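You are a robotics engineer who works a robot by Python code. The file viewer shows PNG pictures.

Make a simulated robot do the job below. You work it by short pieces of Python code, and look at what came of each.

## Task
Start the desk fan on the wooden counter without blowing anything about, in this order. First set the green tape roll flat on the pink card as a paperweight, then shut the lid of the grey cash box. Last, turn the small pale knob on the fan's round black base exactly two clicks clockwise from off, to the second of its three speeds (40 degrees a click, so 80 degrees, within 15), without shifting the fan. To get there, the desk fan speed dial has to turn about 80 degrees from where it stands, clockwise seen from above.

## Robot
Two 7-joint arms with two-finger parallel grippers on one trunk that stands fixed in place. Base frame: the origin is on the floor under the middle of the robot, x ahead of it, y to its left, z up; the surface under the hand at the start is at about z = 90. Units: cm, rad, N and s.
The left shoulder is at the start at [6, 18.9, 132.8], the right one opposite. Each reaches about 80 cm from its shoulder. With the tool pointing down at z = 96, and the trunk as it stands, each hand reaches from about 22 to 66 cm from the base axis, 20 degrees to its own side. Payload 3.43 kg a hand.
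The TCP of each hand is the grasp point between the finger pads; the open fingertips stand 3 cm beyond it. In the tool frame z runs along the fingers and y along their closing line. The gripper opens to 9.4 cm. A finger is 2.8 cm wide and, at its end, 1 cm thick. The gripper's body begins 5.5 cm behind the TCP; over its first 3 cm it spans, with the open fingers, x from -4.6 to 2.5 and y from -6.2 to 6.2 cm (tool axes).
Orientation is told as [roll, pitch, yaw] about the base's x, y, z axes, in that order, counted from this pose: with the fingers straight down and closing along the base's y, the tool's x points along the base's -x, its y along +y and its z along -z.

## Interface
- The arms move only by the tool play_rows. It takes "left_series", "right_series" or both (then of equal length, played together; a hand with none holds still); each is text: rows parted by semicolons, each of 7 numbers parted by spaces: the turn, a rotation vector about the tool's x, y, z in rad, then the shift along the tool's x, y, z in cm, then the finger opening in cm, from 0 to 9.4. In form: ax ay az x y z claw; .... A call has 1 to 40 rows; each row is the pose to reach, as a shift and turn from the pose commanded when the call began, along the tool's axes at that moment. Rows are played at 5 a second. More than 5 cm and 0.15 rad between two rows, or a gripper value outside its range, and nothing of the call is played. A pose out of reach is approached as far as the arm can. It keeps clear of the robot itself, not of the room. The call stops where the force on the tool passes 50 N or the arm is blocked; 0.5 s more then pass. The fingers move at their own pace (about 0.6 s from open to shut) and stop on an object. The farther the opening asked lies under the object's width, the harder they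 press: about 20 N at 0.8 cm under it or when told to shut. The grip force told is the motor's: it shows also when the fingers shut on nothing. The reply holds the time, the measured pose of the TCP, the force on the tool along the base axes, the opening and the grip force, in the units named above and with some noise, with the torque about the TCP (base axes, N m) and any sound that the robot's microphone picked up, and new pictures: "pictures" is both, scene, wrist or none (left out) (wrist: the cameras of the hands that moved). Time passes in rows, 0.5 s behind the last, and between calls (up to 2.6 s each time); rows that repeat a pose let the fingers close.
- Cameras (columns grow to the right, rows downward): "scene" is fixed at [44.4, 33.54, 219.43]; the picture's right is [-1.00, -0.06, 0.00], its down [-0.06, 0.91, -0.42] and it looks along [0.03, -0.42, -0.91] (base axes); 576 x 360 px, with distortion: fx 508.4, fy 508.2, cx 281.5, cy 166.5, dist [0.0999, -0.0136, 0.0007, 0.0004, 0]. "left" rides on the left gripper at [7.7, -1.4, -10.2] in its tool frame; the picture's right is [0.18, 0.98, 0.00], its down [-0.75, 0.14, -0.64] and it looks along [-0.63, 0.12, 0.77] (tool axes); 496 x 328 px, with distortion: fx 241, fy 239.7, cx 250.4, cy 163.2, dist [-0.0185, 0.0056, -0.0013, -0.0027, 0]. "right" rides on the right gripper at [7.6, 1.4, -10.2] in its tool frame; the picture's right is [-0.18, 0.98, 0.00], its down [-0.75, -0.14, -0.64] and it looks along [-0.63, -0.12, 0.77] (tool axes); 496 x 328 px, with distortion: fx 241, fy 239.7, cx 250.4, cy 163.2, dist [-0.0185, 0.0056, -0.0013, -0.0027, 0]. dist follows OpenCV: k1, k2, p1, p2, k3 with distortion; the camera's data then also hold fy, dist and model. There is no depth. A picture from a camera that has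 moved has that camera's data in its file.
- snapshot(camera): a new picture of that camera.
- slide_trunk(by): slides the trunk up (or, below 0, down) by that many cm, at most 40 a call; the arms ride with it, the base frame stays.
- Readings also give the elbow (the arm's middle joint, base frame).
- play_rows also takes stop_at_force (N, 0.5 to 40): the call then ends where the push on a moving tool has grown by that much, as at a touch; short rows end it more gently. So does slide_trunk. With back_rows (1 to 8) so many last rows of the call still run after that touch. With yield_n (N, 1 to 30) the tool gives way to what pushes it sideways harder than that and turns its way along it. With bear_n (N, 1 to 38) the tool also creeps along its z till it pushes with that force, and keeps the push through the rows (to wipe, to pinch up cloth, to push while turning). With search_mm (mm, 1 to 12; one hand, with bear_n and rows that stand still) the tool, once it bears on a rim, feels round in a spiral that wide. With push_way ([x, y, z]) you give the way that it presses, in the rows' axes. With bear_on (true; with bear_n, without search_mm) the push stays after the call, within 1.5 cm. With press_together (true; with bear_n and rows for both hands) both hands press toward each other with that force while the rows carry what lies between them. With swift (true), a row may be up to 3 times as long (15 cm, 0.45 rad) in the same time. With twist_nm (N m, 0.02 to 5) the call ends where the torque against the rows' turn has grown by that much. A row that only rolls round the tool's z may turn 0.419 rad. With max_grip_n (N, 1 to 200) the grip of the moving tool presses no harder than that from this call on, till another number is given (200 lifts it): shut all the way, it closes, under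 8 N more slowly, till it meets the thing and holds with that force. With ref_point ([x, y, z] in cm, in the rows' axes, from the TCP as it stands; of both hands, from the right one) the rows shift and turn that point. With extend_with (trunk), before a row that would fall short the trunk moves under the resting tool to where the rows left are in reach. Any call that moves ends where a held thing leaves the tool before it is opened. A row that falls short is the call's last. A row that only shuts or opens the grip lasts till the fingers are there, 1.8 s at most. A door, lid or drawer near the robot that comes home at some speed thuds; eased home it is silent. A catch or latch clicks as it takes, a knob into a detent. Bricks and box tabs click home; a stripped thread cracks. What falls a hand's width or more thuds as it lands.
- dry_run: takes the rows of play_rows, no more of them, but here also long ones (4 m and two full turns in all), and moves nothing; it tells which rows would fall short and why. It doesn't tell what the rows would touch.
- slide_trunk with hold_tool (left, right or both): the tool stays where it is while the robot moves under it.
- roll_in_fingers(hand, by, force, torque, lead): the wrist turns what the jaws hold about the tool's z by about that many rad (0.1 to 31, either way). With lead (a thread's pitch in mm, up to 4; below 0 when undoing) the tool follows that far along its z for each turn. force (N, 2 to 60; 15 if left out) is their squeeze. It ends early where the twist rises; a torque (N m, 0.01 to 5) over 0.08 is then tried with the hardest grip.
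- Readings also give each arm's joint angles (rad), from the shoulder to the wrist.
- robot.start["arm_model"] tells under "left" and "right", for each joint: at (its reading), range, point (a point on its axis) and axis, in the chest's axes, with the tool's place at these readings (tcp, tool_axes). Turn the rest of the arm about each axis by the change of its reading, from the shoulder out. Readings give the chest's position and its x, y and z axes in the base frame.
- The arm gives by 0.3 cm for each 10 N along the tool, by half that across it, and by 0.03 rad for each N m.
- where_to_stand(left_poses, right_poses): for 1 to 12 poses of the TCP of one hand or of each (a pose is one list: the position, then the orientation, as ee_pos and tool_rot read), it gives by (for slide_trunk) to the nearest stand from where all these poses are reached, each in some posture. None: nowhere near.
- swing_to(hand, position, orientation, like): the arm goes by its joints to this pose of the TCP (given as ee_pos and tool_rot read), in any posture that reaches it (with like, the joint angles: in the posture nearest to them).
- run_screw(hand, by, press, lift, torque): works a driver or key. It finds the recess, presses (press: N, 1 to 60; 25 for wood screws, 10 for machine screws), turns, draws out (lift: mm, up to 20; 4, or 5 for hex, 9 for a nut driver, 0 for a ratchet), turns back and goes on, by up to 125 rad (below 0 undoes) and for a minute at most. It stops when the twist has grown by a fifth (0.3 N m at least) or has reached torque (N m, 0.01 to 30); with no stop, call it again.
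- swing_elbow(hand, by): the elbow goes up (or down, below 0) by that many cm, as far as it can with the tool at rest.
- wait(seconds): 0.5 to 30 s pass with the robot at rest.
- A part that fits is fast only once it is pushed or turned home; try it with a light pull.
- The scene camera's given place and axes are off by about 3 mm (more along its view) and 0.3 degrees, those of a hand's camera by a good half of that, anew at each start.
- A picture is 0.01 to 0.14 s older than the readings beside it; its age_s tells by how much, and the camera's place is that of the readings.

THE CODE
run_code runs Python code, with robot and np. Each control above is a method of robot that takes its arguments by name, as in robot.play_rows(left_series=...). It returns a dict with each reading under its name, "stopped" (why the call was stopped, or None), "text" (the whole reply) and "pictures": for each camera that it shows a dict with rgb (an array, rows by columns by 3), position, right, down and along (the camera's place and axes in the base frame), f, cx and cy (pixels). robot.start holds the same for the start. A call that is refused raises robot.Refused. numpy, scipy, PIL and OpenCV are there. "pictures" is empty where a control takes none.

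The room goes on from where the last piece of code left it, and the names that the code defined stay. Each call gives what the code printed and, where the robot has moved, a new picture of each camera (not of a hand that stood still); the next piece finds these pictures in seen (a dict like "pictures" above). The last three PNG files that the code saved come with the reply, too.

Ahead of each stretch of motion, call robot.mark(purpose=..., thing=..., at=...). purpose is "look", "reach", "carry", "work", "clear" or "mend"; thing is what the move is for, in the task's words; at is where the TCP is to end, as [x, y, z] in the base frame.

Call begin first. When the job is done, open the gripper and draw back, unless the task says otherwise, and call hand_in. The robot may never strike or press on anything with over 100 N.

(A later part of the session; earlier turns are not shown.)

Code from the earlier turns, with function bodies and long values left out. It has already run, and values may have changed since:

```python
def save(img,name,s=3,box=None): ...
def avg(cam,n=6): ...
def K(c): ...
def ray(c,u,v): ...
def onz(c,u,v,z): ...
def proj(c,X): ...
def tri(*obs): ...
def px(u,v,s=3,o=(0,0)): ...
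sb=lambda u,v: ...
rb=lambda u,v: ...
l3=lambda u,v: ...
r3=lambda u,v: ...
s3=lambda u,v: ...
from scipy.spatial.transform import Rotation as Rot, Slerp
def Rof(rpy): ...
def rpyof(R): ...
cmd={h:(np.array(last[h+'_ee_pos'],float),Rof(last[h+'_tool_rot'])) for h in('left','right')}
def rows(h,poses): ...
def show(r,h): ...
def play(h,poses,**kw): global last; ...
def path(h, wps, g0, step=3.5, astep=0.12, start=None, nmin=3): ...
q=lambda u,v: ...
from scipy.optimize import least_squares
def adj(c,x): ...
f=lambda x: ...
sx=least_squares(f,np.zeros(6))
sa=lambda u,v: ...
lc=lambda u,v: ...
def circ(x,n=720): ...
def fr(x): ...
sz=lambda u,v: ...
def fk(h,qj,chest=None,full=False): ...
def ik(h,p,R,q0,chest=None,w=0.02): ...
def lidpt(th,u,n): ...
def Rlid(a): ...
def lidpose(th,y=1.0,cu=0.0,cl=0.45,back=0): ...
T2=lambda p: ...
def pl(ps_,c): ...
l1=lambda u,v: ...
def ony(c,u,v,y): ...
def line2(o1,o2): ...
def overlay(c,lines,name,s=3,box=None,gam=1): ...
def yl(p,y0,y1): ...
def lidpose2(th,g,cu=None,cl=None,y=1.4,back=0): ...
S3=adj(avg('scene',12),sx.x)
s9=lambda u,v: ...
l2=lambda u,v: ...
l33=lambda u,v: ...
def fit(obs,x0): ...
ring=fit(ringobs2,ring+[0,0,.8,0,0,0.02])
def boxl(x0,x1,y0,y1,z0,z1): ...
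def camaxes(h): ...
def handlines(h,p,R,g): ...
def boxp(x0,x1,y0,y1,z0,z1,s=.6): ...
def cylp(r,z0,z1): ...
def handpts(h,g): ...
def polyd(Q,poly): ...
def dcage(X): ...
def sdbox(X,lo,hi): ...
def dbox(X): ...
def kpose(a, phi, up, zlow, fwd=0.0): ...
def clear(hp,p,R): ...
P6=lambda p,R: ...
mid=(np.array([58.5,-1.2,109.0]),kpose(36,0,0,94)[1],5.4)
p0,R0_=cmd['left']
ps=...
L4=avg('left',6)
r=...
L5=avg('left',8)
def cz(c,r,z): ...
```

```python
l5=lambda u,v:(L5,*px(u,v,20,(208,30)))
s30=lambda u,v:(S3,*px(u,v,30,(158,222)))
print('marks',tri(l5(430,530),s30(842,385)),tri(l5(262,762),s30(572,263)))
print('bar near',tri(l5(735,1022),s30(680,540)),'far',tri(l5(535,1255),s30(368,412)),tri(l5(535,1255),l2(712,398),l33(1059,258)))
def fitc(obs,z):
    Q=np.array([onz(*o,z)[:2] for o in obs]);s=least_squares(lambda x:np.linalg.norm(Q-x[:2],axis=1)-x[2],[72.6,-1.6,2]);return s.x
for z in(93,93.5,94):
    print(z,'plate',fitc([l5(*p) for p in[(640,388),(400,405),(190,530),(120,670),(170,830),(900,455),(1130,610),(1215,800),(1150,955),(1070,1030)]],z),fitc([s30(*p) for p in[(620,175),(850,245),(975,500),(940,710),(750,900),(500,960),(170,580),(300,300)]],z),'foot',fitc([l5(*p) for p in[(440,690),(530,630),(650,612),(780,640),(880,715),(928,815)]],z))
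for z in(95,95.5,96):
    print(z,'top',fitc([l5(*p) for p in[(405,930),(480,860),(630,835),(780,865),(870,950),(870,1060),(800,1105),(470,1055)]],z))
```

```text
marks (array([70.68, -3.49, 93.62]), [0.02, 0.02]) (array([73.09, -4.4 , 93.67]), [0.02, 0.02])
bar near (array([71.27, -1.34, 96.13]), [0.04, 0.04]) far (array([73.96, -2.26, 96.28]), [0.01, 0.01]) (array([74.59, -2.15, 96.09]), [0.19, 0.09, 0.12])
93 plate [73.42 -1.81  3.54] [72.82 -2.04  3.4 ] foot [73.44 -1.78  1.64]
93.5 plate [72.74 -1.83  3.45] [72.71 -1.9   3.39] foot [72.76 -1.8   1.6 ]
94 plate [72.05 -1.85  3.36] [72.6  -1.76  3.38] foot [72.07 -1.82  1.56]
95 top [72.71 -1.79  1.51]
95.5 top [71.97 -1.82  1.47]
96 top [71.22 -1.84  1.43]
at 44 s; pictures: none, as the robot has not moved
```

```python
KC=np.array([72.65,-1.82]);AK=39;ZL=94.0
pk,Rk=kpose(AK,3,0,ZL,-.1)
pre=pk-Rk[:,2]*4.0
robot.mark(purpose='reach',thing='knob on the fan base',at=list(pk))
last=r=robot.slide_trunk(by=-9,hold_tool='left');show(r,'left');print(r['right_ee_pos'])
ps=path('left',[(pre,Rk,5.0)],5.4,step=2.5)
hp=handpts('left',5)
for p,R,g in ps+[(*kpose(AK,ph,0,ZL,-.1),4) for ph in(3,-18,-39)]: print(p,[(round(float(a),1),b) for a,b in clear(hp,p,R)])
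d=robot.dry_run(left_series=rows('left',ps+[(*kpose(AK,ph,0,ZL,-.1),4) for ph in(3,-10,-20,-30,-39,-42)]));print(d['text'])
if np.linalg.norm(np.array(r['left_ee_pos'])-mid[0])<1:
    r=play('left',ps)
    L6=avg('left',8);overlay(L6,[(cz(KC,1.58,93.6),(255,0,0)),(cz(KC,1.5,95.1),(0,255,0)),(cz(KC,3.42,93.6),(255,0,0))],'a.png',8,(170,20,350,180),gam=.7)
```

```text
t 46.1 stopped: None
  left_ee_pos [58.43, -1.0, 108.79]
  left_tool_rot [0.003, -0.618, -0.003]
  left_contact_force [-0.3, 0.2, -1.0]
  left_wrist_torque [-0.01, -0.02, 0.0]
  left_grip_width 5.44
  left_grasp_force 0.1
  left_joint angles [-0.457, 0.426, 0.41, 1.335, -0.602, 0.475, 0.93]
  left_elbow [24.45, 9.97, 137.83]
   trunk travel left (down, up): [-72.3, 26.7]
   chest position: [0.27, -0.12, 115.35]
[38.82, -33.64, 103.02]
[ 59.1   -1.24 108.52] [(8.5, 'fing'), (7.1, 'fing')]
[ 60.29  -1.33 107.55] [(7.6, 'fing'), (6.1, 'fing')]
[ 62.08  -1.47 106.11] [(6.2, 'fing'), (4.7, 'fing')]
[ 63.87  -1.6  104.66] [(5.2, 'fing'), (3.4, 'fing')]
[ 65.66  -1.73 103.21] [(4.5, 'fing'), (3.5, 'fing')]
[ 67.45  -1.87 101.77] [(3.5, 'block'), (3.8, 'fing')]
[ 68.64  -1.95 100.8 ] [(2.5, 'block'), (3.5, 'cam')]
[ 69.24  -2.   100.32] [(2.0, 'block'), (3.1, 'cam')]
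[71.75 -1.87 97.21] [(0.6, 'block'), (0.8, 'cam')]
[71.79 -1.54 97.21] [(1.3, 'block'), (0.8, 'cam')]
[71.95 -1.25 97.21] [(0.8, 'block'), (0.8, 'cam')]
every row is in reach
t 48.1 stopped: None
  left_ee_pos [69.09, -1.92, 100.22]
  left_tool_rot [0.006, -0.671, 0.052]
  left_contact_force [0.2, -0.2, 0.7]
  left_wrist_torque [0.01, 0.01, -0.01]
  left_grip_width 5.11
  left_grasp_force 0.1
  left_joint angles [-0.401, 0.969, 0.258, 0.852, -0.592, 0.518, 0.894]
  left_elbow [32.82, 7.57, 126.37]
   left joints allow a turn about the tool's z of: [3.84, -2.269]
   trunk travel left (down, up): [-72.3, 26.7]
   chest position: [0.21, -0.06, 115.56]
at 48 s; pictures: scene, right, left, a.png
```

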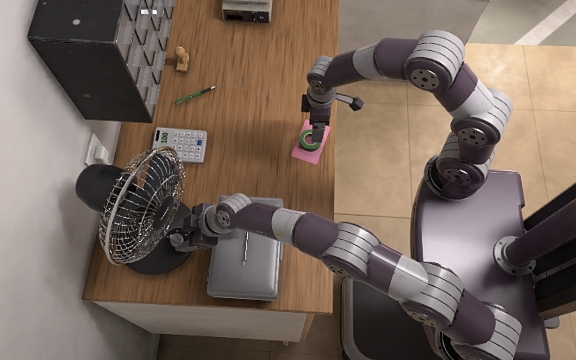

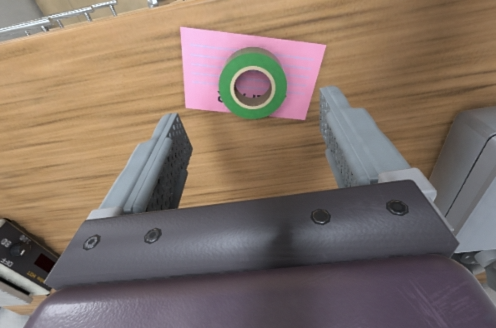

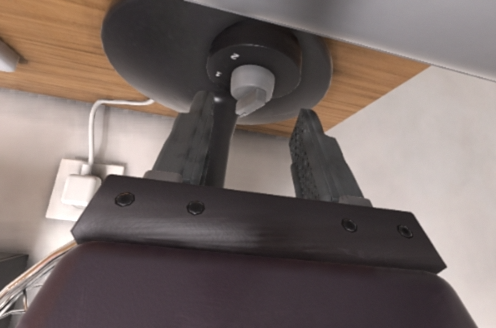

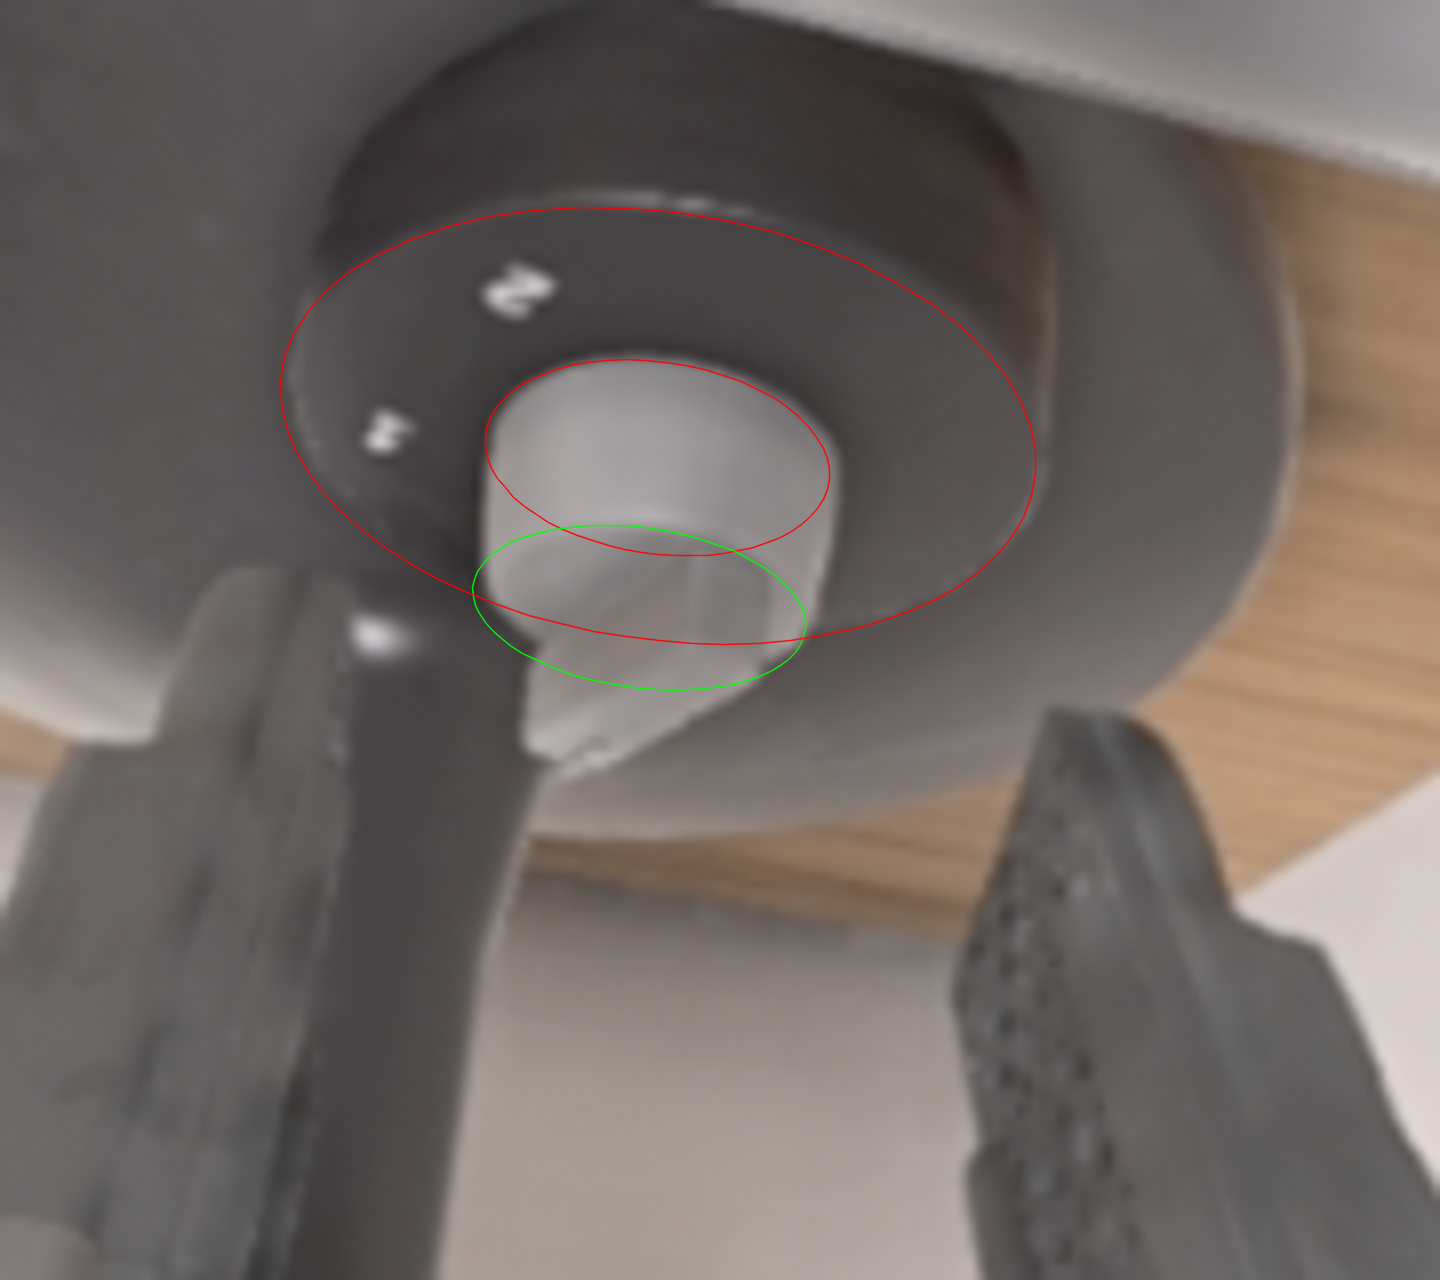

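```python
cmd['left']=(np.array(last['left_ee_pos']),Rof(last['left_tool_rot']))
KC=np.array([72.63,-1.75]);AK=39.5;ZL=94.0
pk,Rk=kpose(AK,2,0,ZL,-.05)
robot.mark(purpose='reach',thing='knob on the fan base',at=list(pk))
r=play('left',path('left',[(pk,Rk,4.5)],5.0,step=1.2),stop_at_force=4)
if not r['stopped']:
    r=play('left',[(pk,Rk,2.2)],max_grip_n=16)
L7=avg('left',8);overlay(L7,[(cz(KC,1.58,93.6),(255,0,0)),(cz(KC,1.5,95.1),(0,255,0)),(cz(KC,3.42,93.6),(255,0,0))],'a.png',8,(170,40,350,200),gam=.7)
```

```text
t 50.2 stopped: None
  left_ee_pos [71.93, -1.75, 97.2]
  left_tool_rot [-0.005, -0.687, 0.043]
  left_contact_force [1.1, -0.4, 0.5]
  left_wrist_torque [0.01, 0.03, 0.03]
  left_grip_width 4.54
  left_grasp_force 0.0
  left_joint angles [-0.379, 1.169, 0.166, 0.695, -0.532, 0.527, 0.803]
  left_elbow [34.92, 7.43, 121.92]
   left joints allow a turn about the tool's z of: [3.84, -2.269]
   trunk travel left (down, up): [-72.3, 26.7]
   chest position: [0.22, -0.06, 115.56]
t 51.0 stopped: None
  left_ee_pos [71.9, -1.78, 97.15]
  left_tool_rot [-0.003, -0.692, 0.031]
  left_contact_force [-0.5, -2.5, 1.1]
  left_wrist_torque [0.01, -0.05, 0.0]
  left_grip_width 3.07
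  left_grasp_force 15.9
  left_joint angles [-0.379, 1.157, 0.175, 0.703, -0.539, 0.513, 0.805]
  left_elbow [34.74, 7.37, 122.05]
   left joints allow a turn about the tool's z of: [3.84, -2.269]
   trunk travel left (down, up): [-72.3, 26.7]
   chest position: [0.19, -0.09, 115.57]
at 51 s; pictures: scene, left, a.png
```

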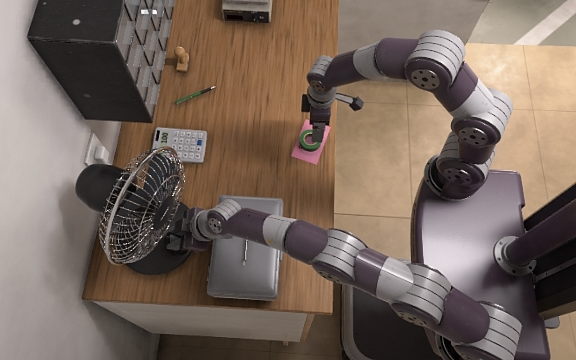

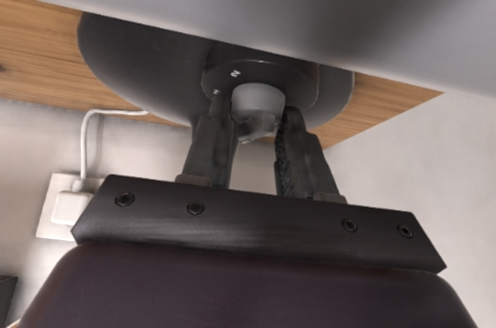

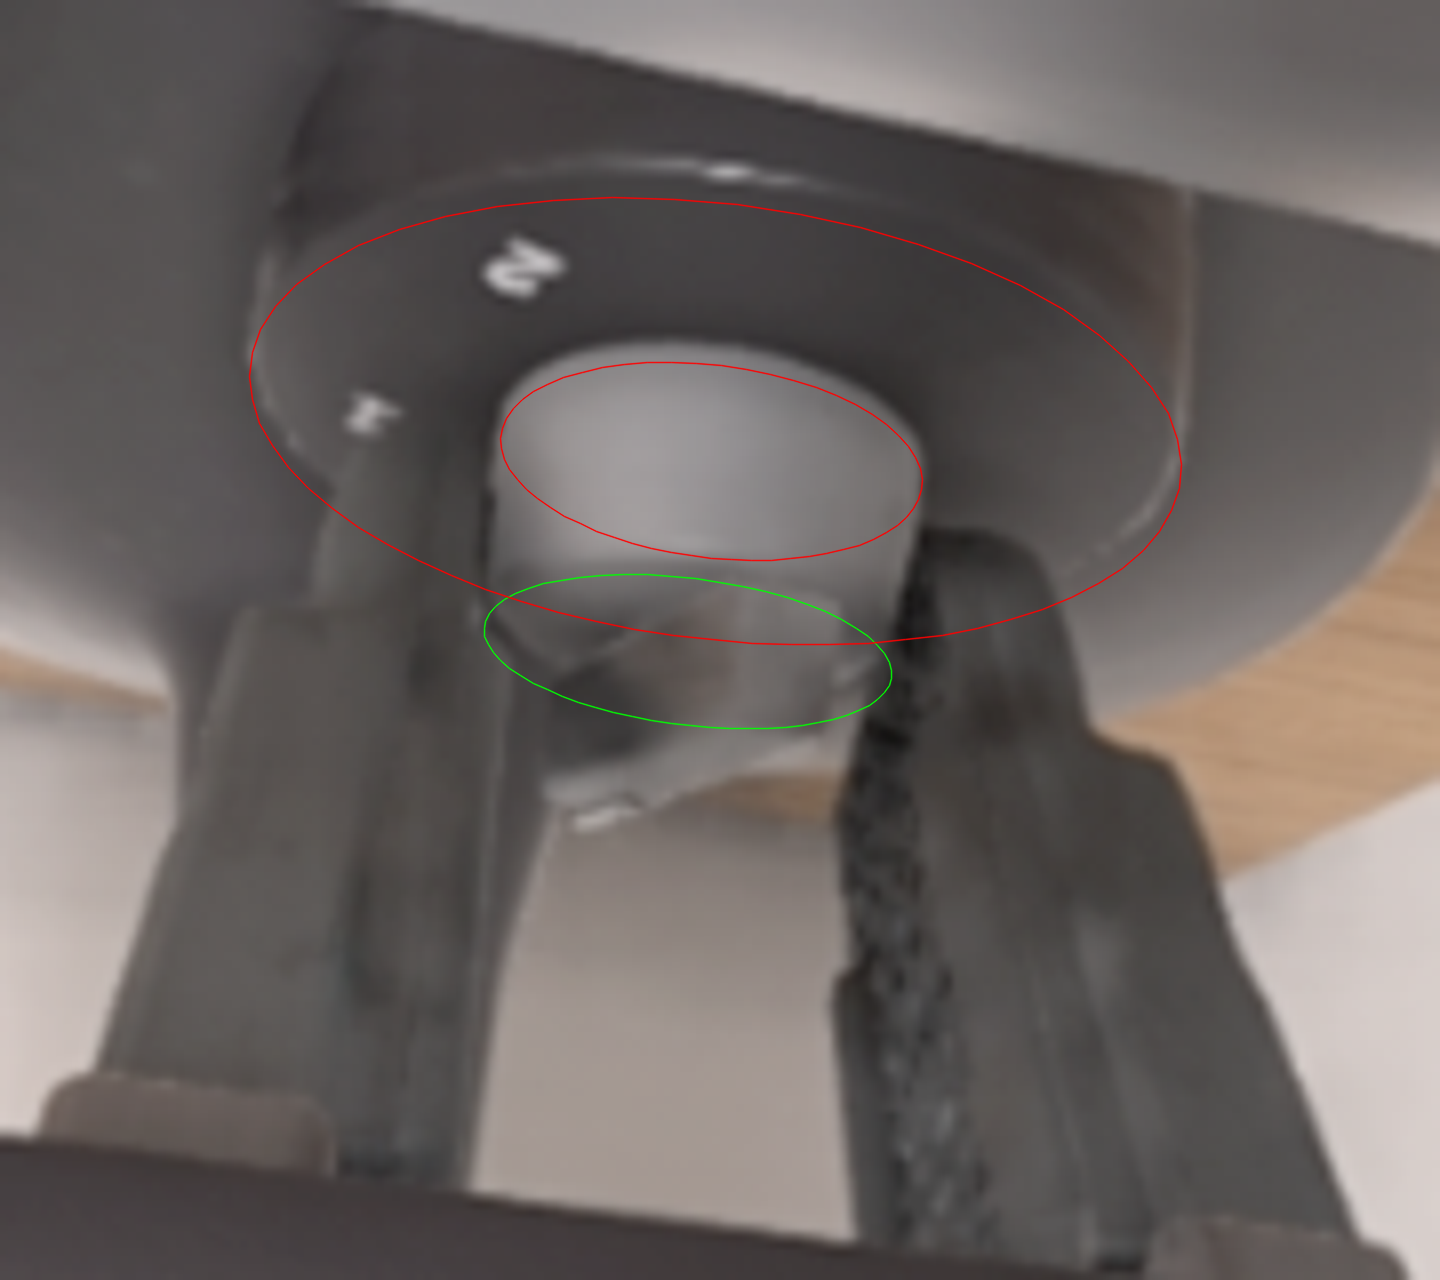

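```python
l6=lambda u,v:(L6,*px(u,v,8,(170,20)));l7=lambda u,v:(L7,*px(u,v,8,(170,40)))
print(tri(l5(430,530),s30(842,385),l6(518,292),l7(523,268)),tri(s30(842,385),l7(523,268)),tri(l5(430,530),l6(518,292),l7(523,268)))
for z in(93.3,93.45,93.6):
    print(z,'plate',fitc([l7(*p) for p in[(730,170),(620,163),(800,182),(262,330),(290,440),(325,485),(1178,430),(1150,510),(1100,552)]],z),'foot',fitc([l7(*p) for p in[(503,405),(560,360),(670,340),(780,355),(870,398),(922,460)]],z), 'L6',fitc([l6(*p) for p in[(620,196),(700,203),(290,380),(320,460),(360,505),(1040,480),(1000,555),(900,610)]],z))
print(L7['position'],last['left_ee_pos']+Rof(last['left_tool_rot'])@[7.7,-1.4,-10.2])
```

```text
(array([70.68, -3.44, 93.54]), [0.06, 0.09, 0.07, 0.11]) (array([70.7 , -3.48, 93.45]), [0.08, 0.08]) (array([71.21, -3.41, 93.16]), [0.08, 0.06, 0.05])
93.3 plate [72.81 -1.76  3.45] foot [72.93 -1.73  1.61] L6 [72.93 -1.67  3.48]
93.45 plate [72.51 -1.8   3.38] foot [72.63 -1.77  1.58] L6 [72.69 -1.71  3.43]
93.6 plate [72.22 -1.85  3.3 ] foot [72.34 -1.82  1.54] L6 [72.46 -1.74  3.38]
[ 59.34  -3.77 100.15] [ 59.51  -3.53 100.09]
at 51 s; pictures: none, as the robot has not moved
```

```python
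KC=np.array([72.63,-1.79])
ps=[(*kpose(AK,ph,0,ZL,-.05),2.2) for ph in(1,-1,-4,-7,-10,-13,-16,-19,-22,-25,-28,-31,-34,-36,-37.5,-38.5)]
robot.mark(purpose='work',thing='knob on the fan base',at=list(ps[-1][0]))
r=play('left',ps,stop_at_force=8,twist_nm=0.6)
L8=avg('left',8);overlay(L8,[(cz(KC,1.58,93.5),(255,0,0)),(cz(KC,3.42,93.5),(255,0,0))],'a.png',8,(170,40,350,200),gam=.7)
S4=adj(avg('scene',8),sx.x);overlay(S4,[(circ(ring),(0,255,255))],'b.png',8,(70,135,260,305),gam=.7)
```

```text
t 54.5 stopped: None
  left_ee_pos [72.04, -1.13, 97.09]
  left_tool_rot [0.0, -0.694, -0.671]
  left_contact_force [-0.4, -0.6, 4.1]
  left_wrist_torque [-0.07, -0.05, 0.06]
  left_grip_width 3.09
  left_grasp_force 16.0
  left_joint angles [-0.209, 1.178, 0.162, 0.684, 0.576, 0.552, -0.869]
  left_elbow [36.18, 12.5, 121.73]
   left joints allow a turn about the tool's z of: [2.269, -3.84]
   trunk travel left (down, up): [-72.3, 26.7]
   chest position: [0.21, -0.05, 115.56]
at 64 s; pictures: scene, left, a.png, b.png
```

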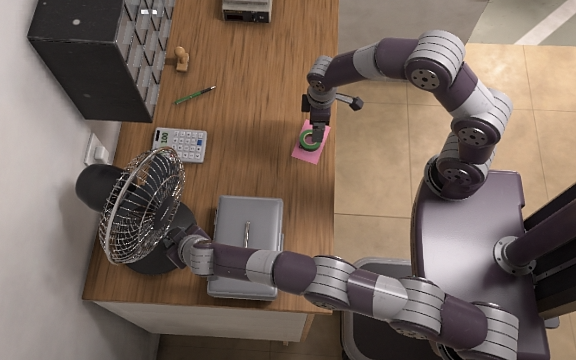

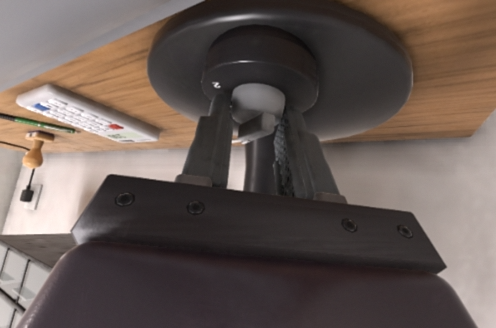

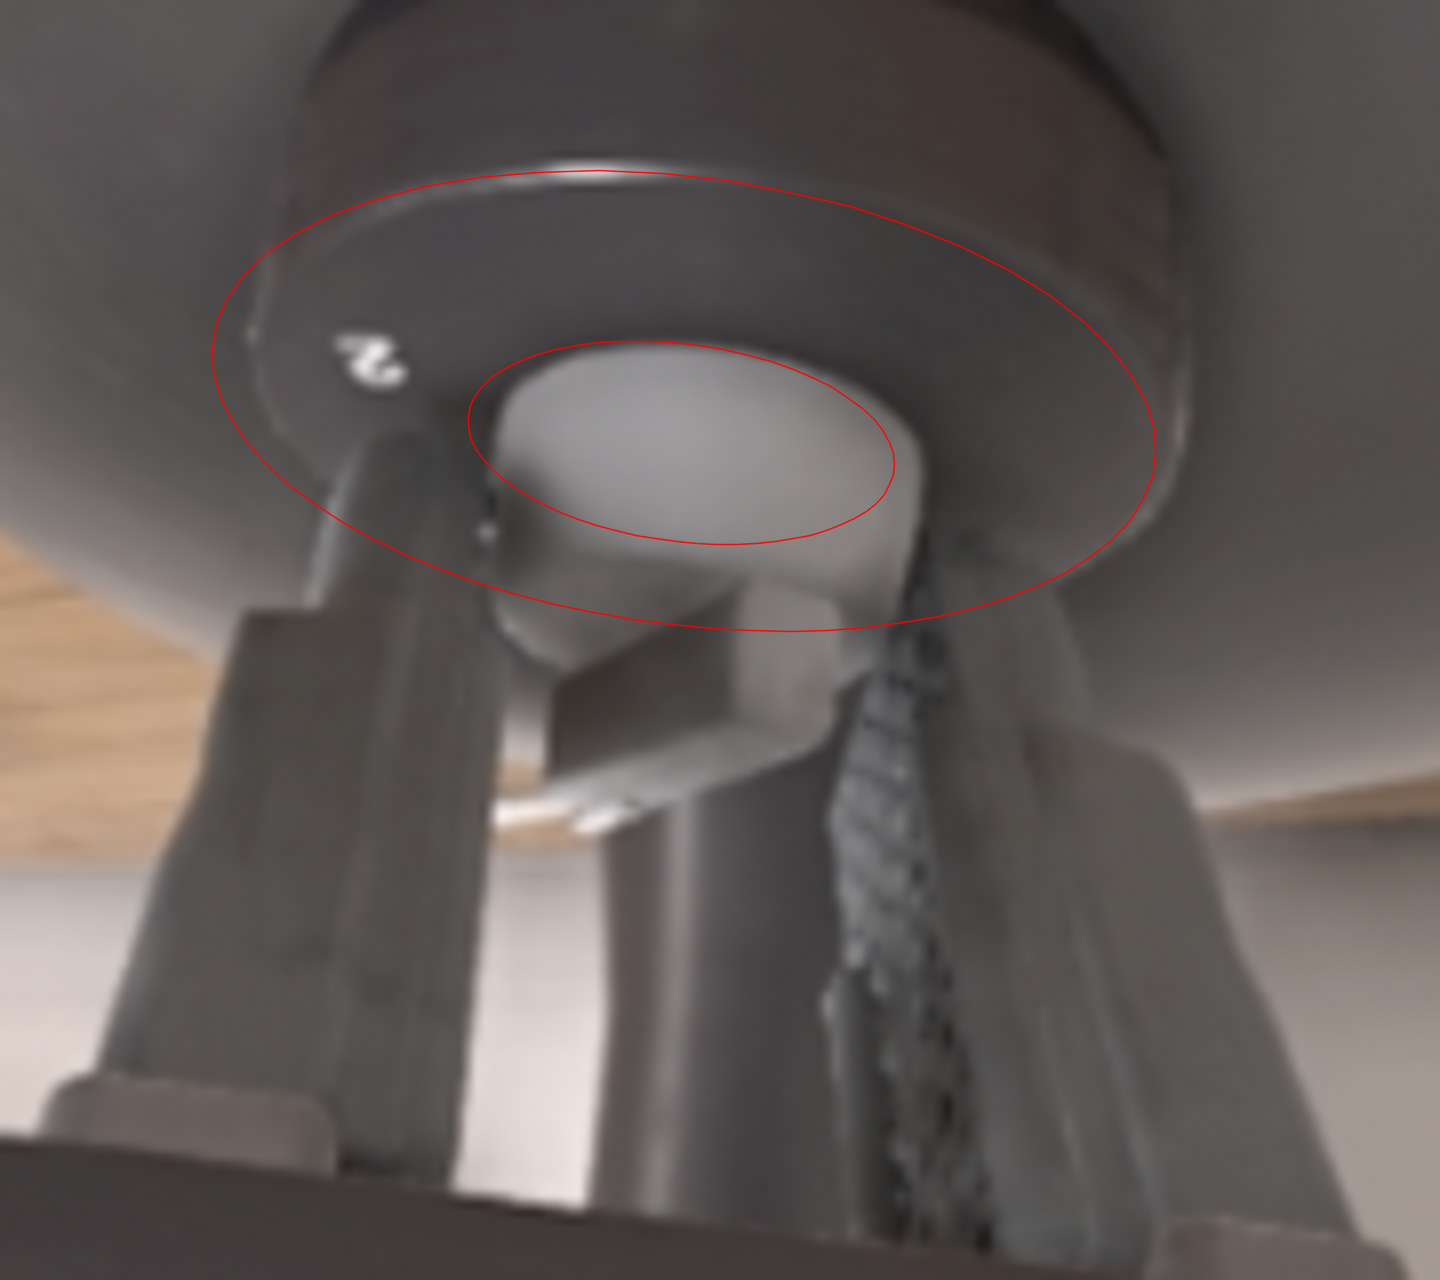

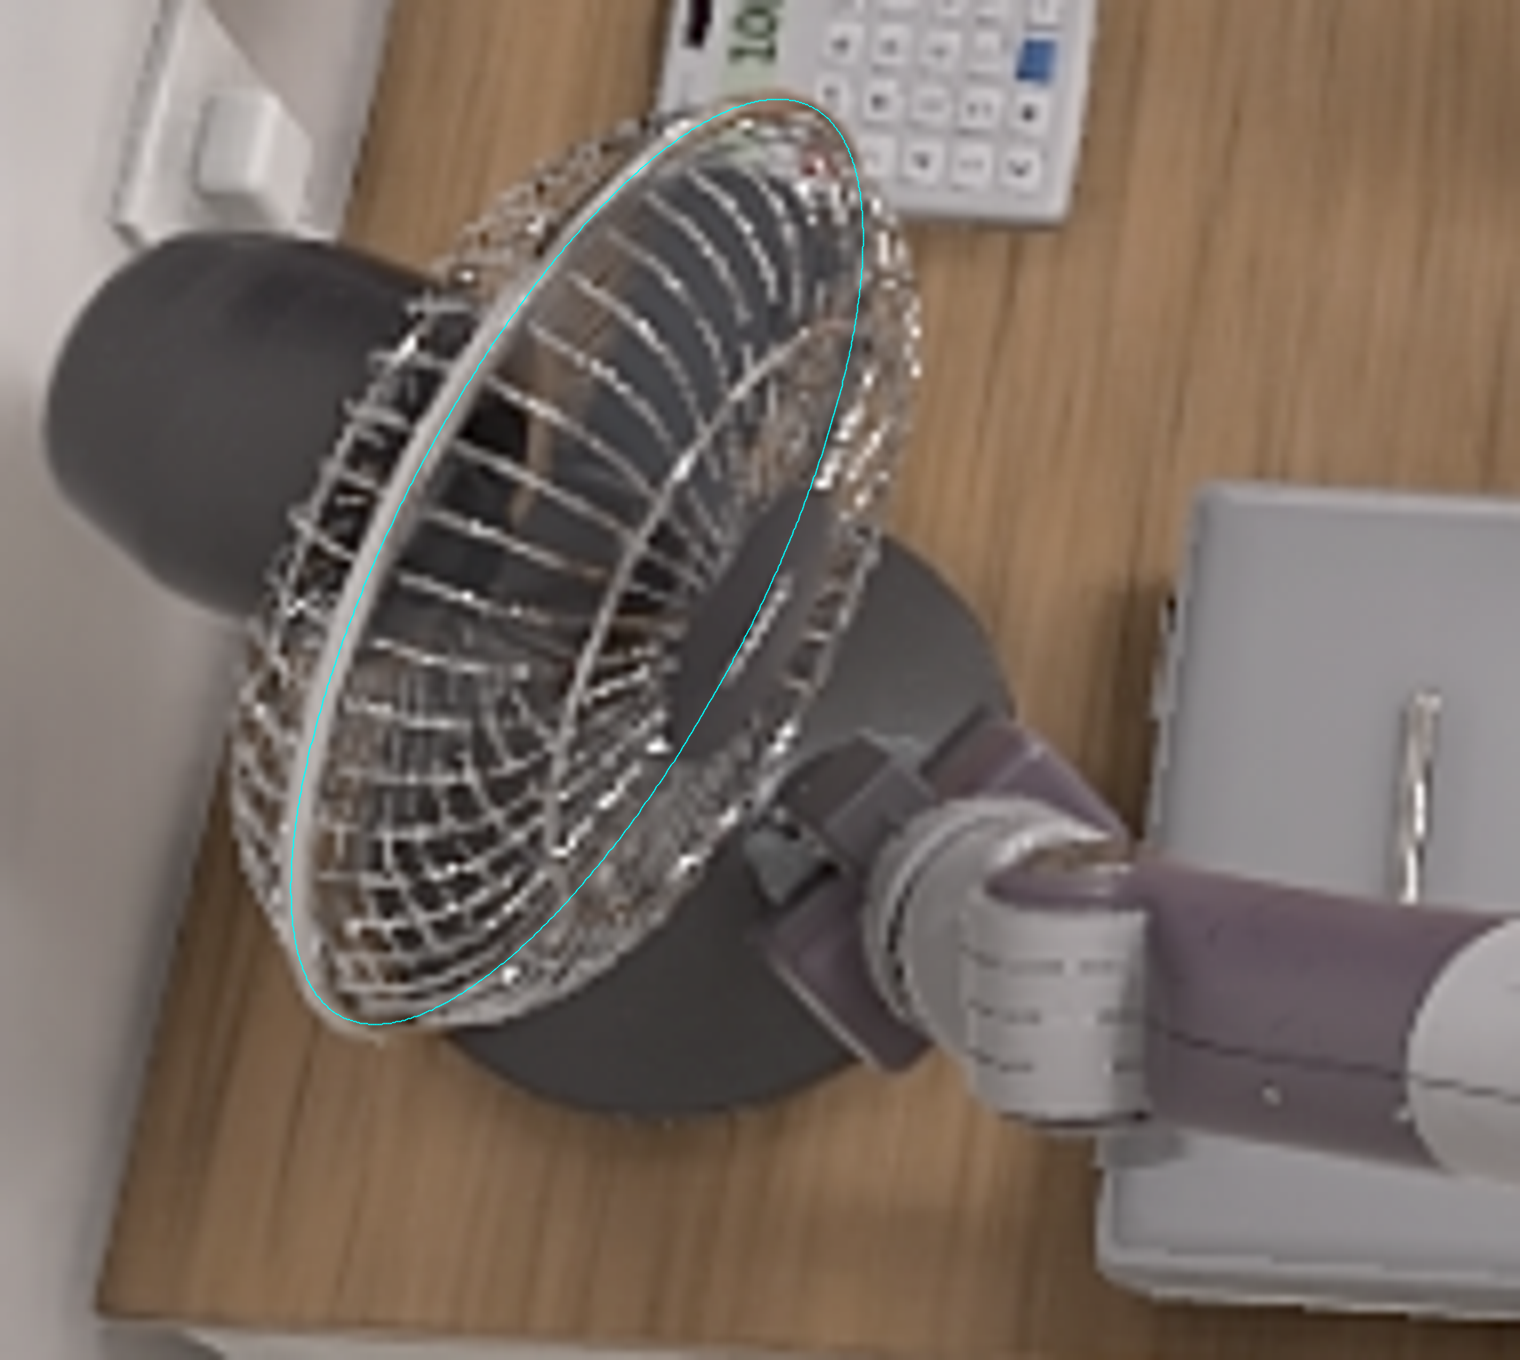

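```python
ps=[(*kpose(AK,ph,0,ZL+.05,-.05),4.5) for ph in(-38.5,-36,-31,-25,-18,-11,-5,0,2)]
robot.mark(purpose='reach',thing='knob on the fan base',at=list(ps[-1][0]))
r=play('left',ps,stop_at_force=8)
L9=avg('left',2);overlay(L9,[(cz(KC,1.58,93.5),(255,0,0)),(cz(KC,3.42,93.5),(255,0,0))],'a.png',8,(170,40,350,200),gam=.7)
```

```text
t 67.5 stopped: None
  left_ee_pos [71.79, -1.69, 97.12]
  left_tool_rot [-0.006, -0.693, 0.034]
  left_contact_force [-0.3, 0.1, 0.4]
  left_wrist_torque [0.0, 0.01, 0.01]
  left_grip_width 4.5
  left_grasp_force 0.0
  left_joint angles [-0.377, 1.169, 0.143, 0.731, -0.541, 0.508, 0.808]
  left_elbow [34.61, 7.85, 122.62]
   left joints allow a turn about the tool's z of: [3.84, -2.269]
   trunk travel left (down, up): [-72.3, 26.7]
   chest position: [0.22, -0.06, 115.56]
at 69 s; pictures: scene, left, a.png
```

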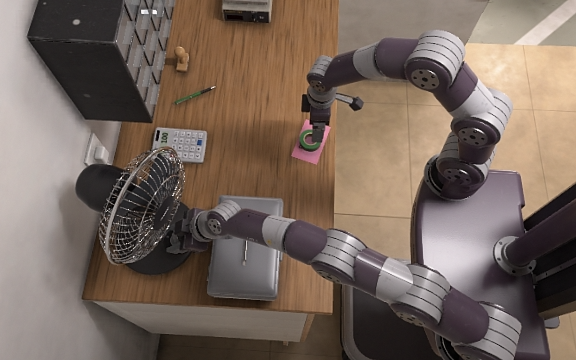

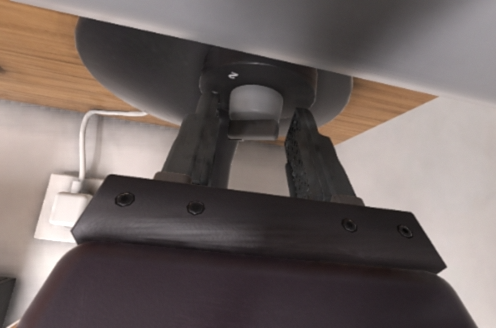

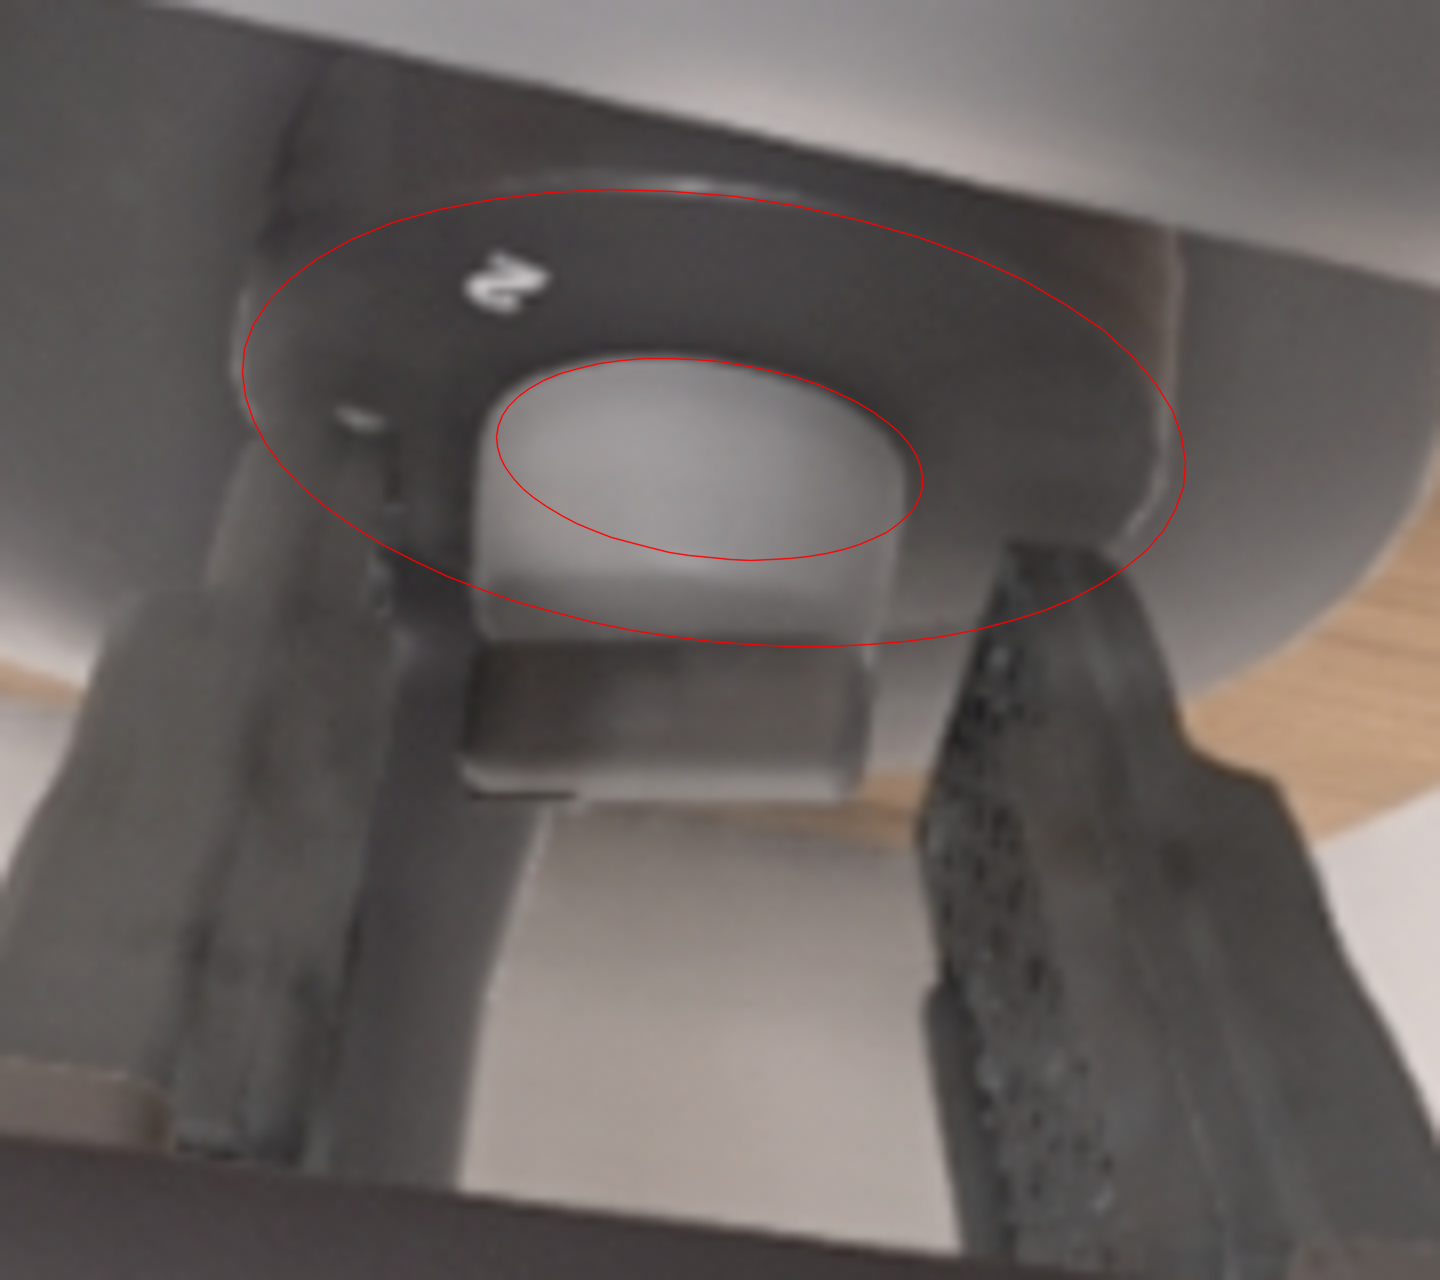

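```python
def ang(c,a,b,z):
    A_,B_=[onz(c,*px(*p,8,(170,40)),z) for p in(a,b)];d=B_-A_;return np.degrees(np.arctan2(d[1],d[0])),np.linalg.norm(d)
a1=ang(L9,(850,634),(490,644),95.0);print(a1,ang(L9,(850,762),(470,765),96.0),'L8',ang(L8,(728,718),(548,782),96.0),ang(L8,(738,585),(555,680),95.0))
d=onz(*l5(470,1200),96.1)-onz(*l5(685,1000),96.1);print('off',np.degrees(np.arctan2(d[1],d[0])))
if abs(a1[0]+60)<8:
    def kp(ph):
        p,R=kpose(AK,ph,0,ZL+.05+.08*(2-ph)/40,-.05);return p+[0,-.06,0],R,2.2
    ps=[kp(ph) for ph in(1,-1,-4,-7,-10,-13,-16,-19,-22,-25,-28,-31,-34,-36,-37.5,-38.5)]
    robot.mark(purpose='work',thing='knob on the fan base',at=list(ps[-1][0]))
    r=play('left',[kp(2)],max_grip_n=16)
    r=play('left',ps,stop_at_force=8,twist_nm=0.6)
    L10=avg('left',1);overlay(L10,[],'a.png',8,(170,40,350,200),gam=.7)
```

```text
(np.float64(-58.852224430328924), np.float64(2.7409975870006176)) (np.float64(-57.91705771283314), np.float64(2.827707458638302)) L8 (np.float64(-63.79706689503477), np.float64(2.2738459006199183)) (np.float64(-60.558719259303345), np.float64(2.622179438369255))
off -22.91751477013772
t 70.8 stopped: None
  left_ee_pos [71.87, -1.79, 97.02]
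  left_tool_rot [-0.002, -0.689, 0.031]
  left_contact_force [2.4, 0.1, 0.7]
  left_wrist_torque [0.02, -0.02, -0.04]
  left_grip_width 3.16
  left_grasp_force 16.1
  left_joint angles [-0.379, 1.173, 0.14, 0.73, -0.539, 0.513, 0.805]
  left_elbow [34.61, 7.5, 122.37]
   left joints allow a turn about the tool's z of: [3.84, -2.269]
   trunk travel left (down, up): [-72.3, 26.7]
   chest position: [0.25, -0.05, 115.56]
t 74.8 stopped: None
  left_ee_pos [72.03, -1.1, 97.04]
  left_tool_rot [0.003, -0.695, -0.673]
  left_contact_force [1.2, 2.7, -0.5]
  left_wrist_torque [0.21, -0.13, 0.04]
  left_grip_width 3.09
  left_grasp_force 16.4
  left_joint angles [-0.211, 1.182, 0.134, 0.717, 0.578, 0.539, -0.876]
  left_elbow [35.94, 12.38, 122.12]
   left joints allow a turn about the tool's z of: [2.269, -3.84]
   trunk travel left (down, up): [-72.3, 26.7]
   chest position: [0.36, -0.11, 115.5]
   heard: click
at 76 s; pictures: scene, left, a.png
```

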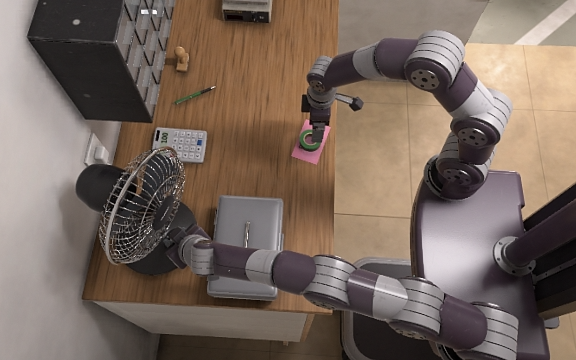

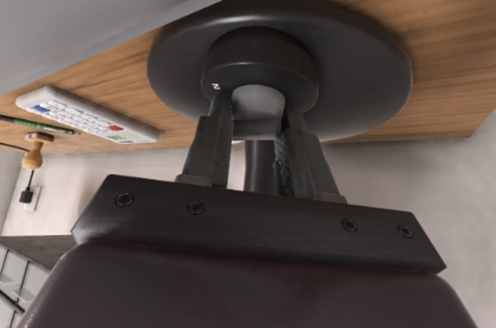

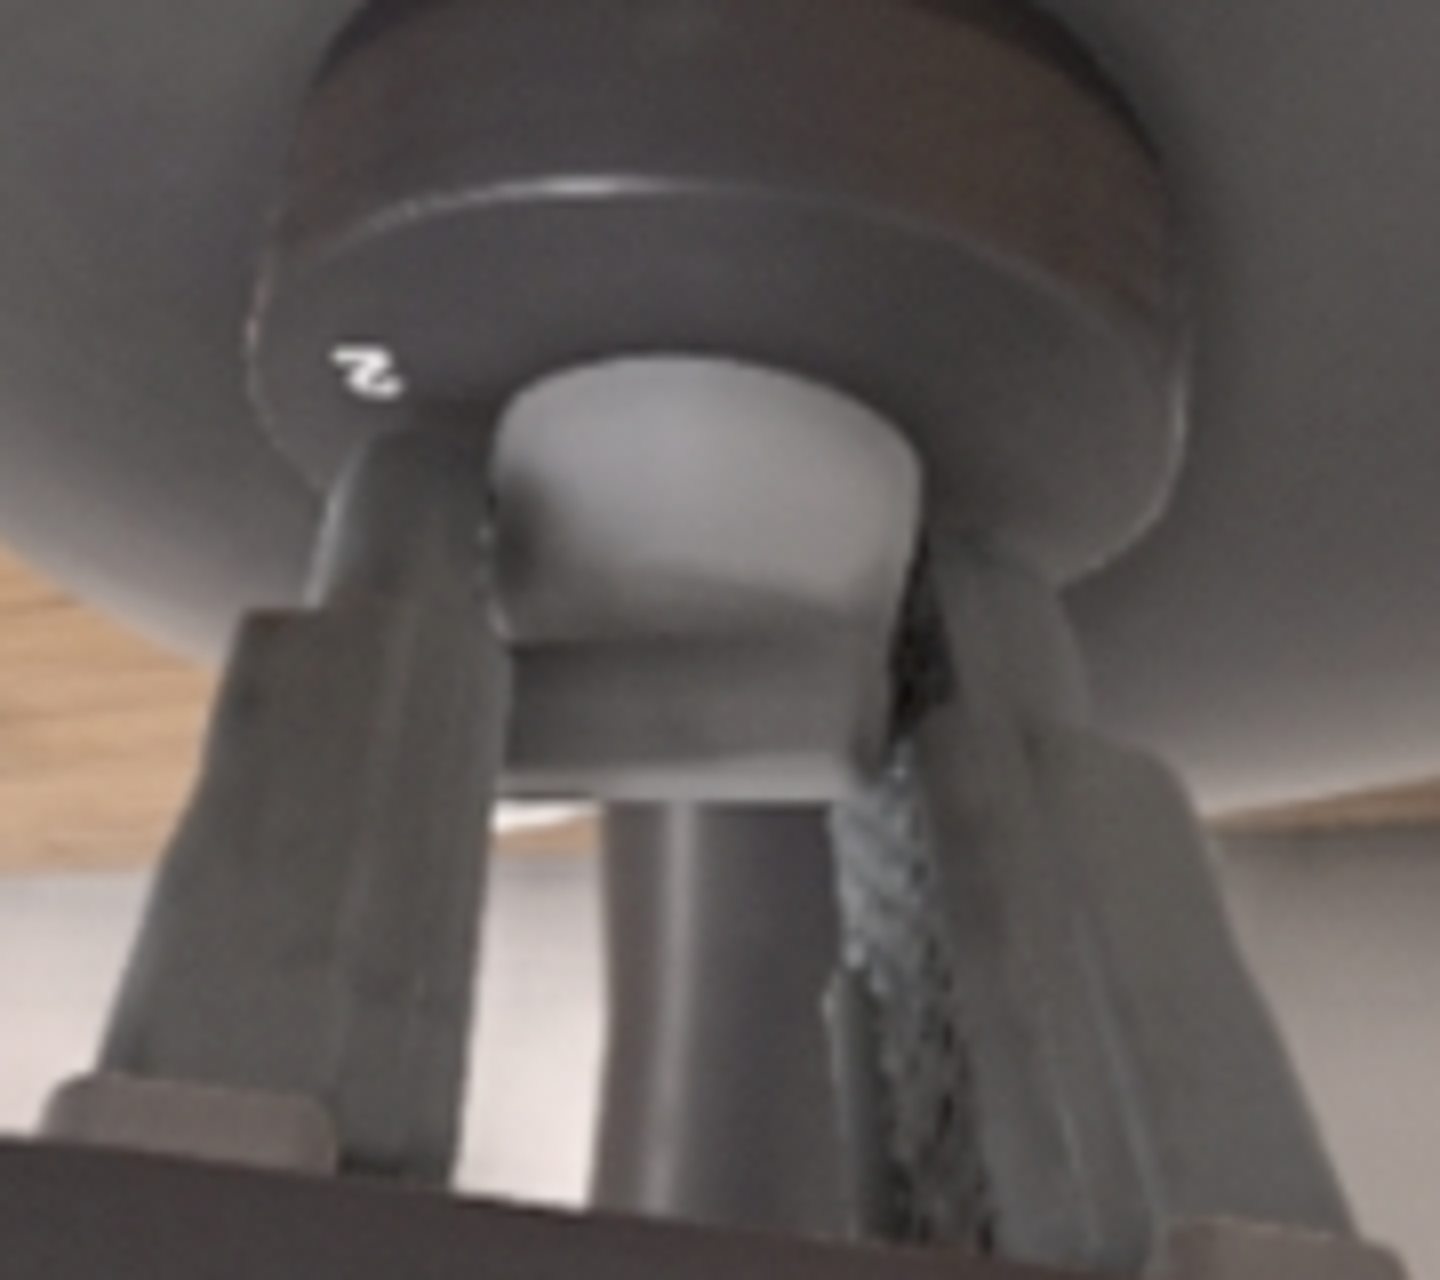

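```python
aa=[ang(L10,(845,626),(515,648),95.0)[0],ang(L10,(848,752),(510,772),96.0)[0]];print(aa)
tot=-20.6-np.mean(aa);print('turned',tot)
if tot<78:
    e=min(81-tot,5.5)
    ps=[kp(-38.5-e*f) for f in(.35,.7,1)]
    print(robot.dry_run(left_series=rows('left',ps))['text'])
    robot.mark(purpose='work',thing='knob on the fan base',at=list(ps[-1][0]))
    r=play('left',ps,stop_at_force=6,twist_nm=0.6)
    L11=avg('left',1);overlay(L11,[],'a.png',8,(170,40,350,200),gam=.7)
```

```text
[np.float64(-94.48217370194502), np.float64(-90.8902672681229)]
turned 72.08622048503395
every row is in reach
t 79.1 stopped: None
  left_ee_pos [72.14, -1.02, 97.09]
  left_tool_rot [0.005, -0.691, -0.775]
  left_contact_force [1.8, 1.6, -0.6]
  left_wrist_torque [0.22, -0.07, 0.01]
  left_grip_width 3.09
  left_grasp_force 15.5
  left_joint angles [-0.19, 1.232, 0.108, 0.648, 0.621, 0.639, -0.991]
  left_elbow [36.74, 13.31, 120.8]
   left joints allow a turn about the tool's z of: [2.094, -4.014]
   trunk travel left (down, up): [-72.3, 26.7]
   chest position: [0.37, -0.14, 115.5]
at 80 s; pictures: scene, left, a.png
```

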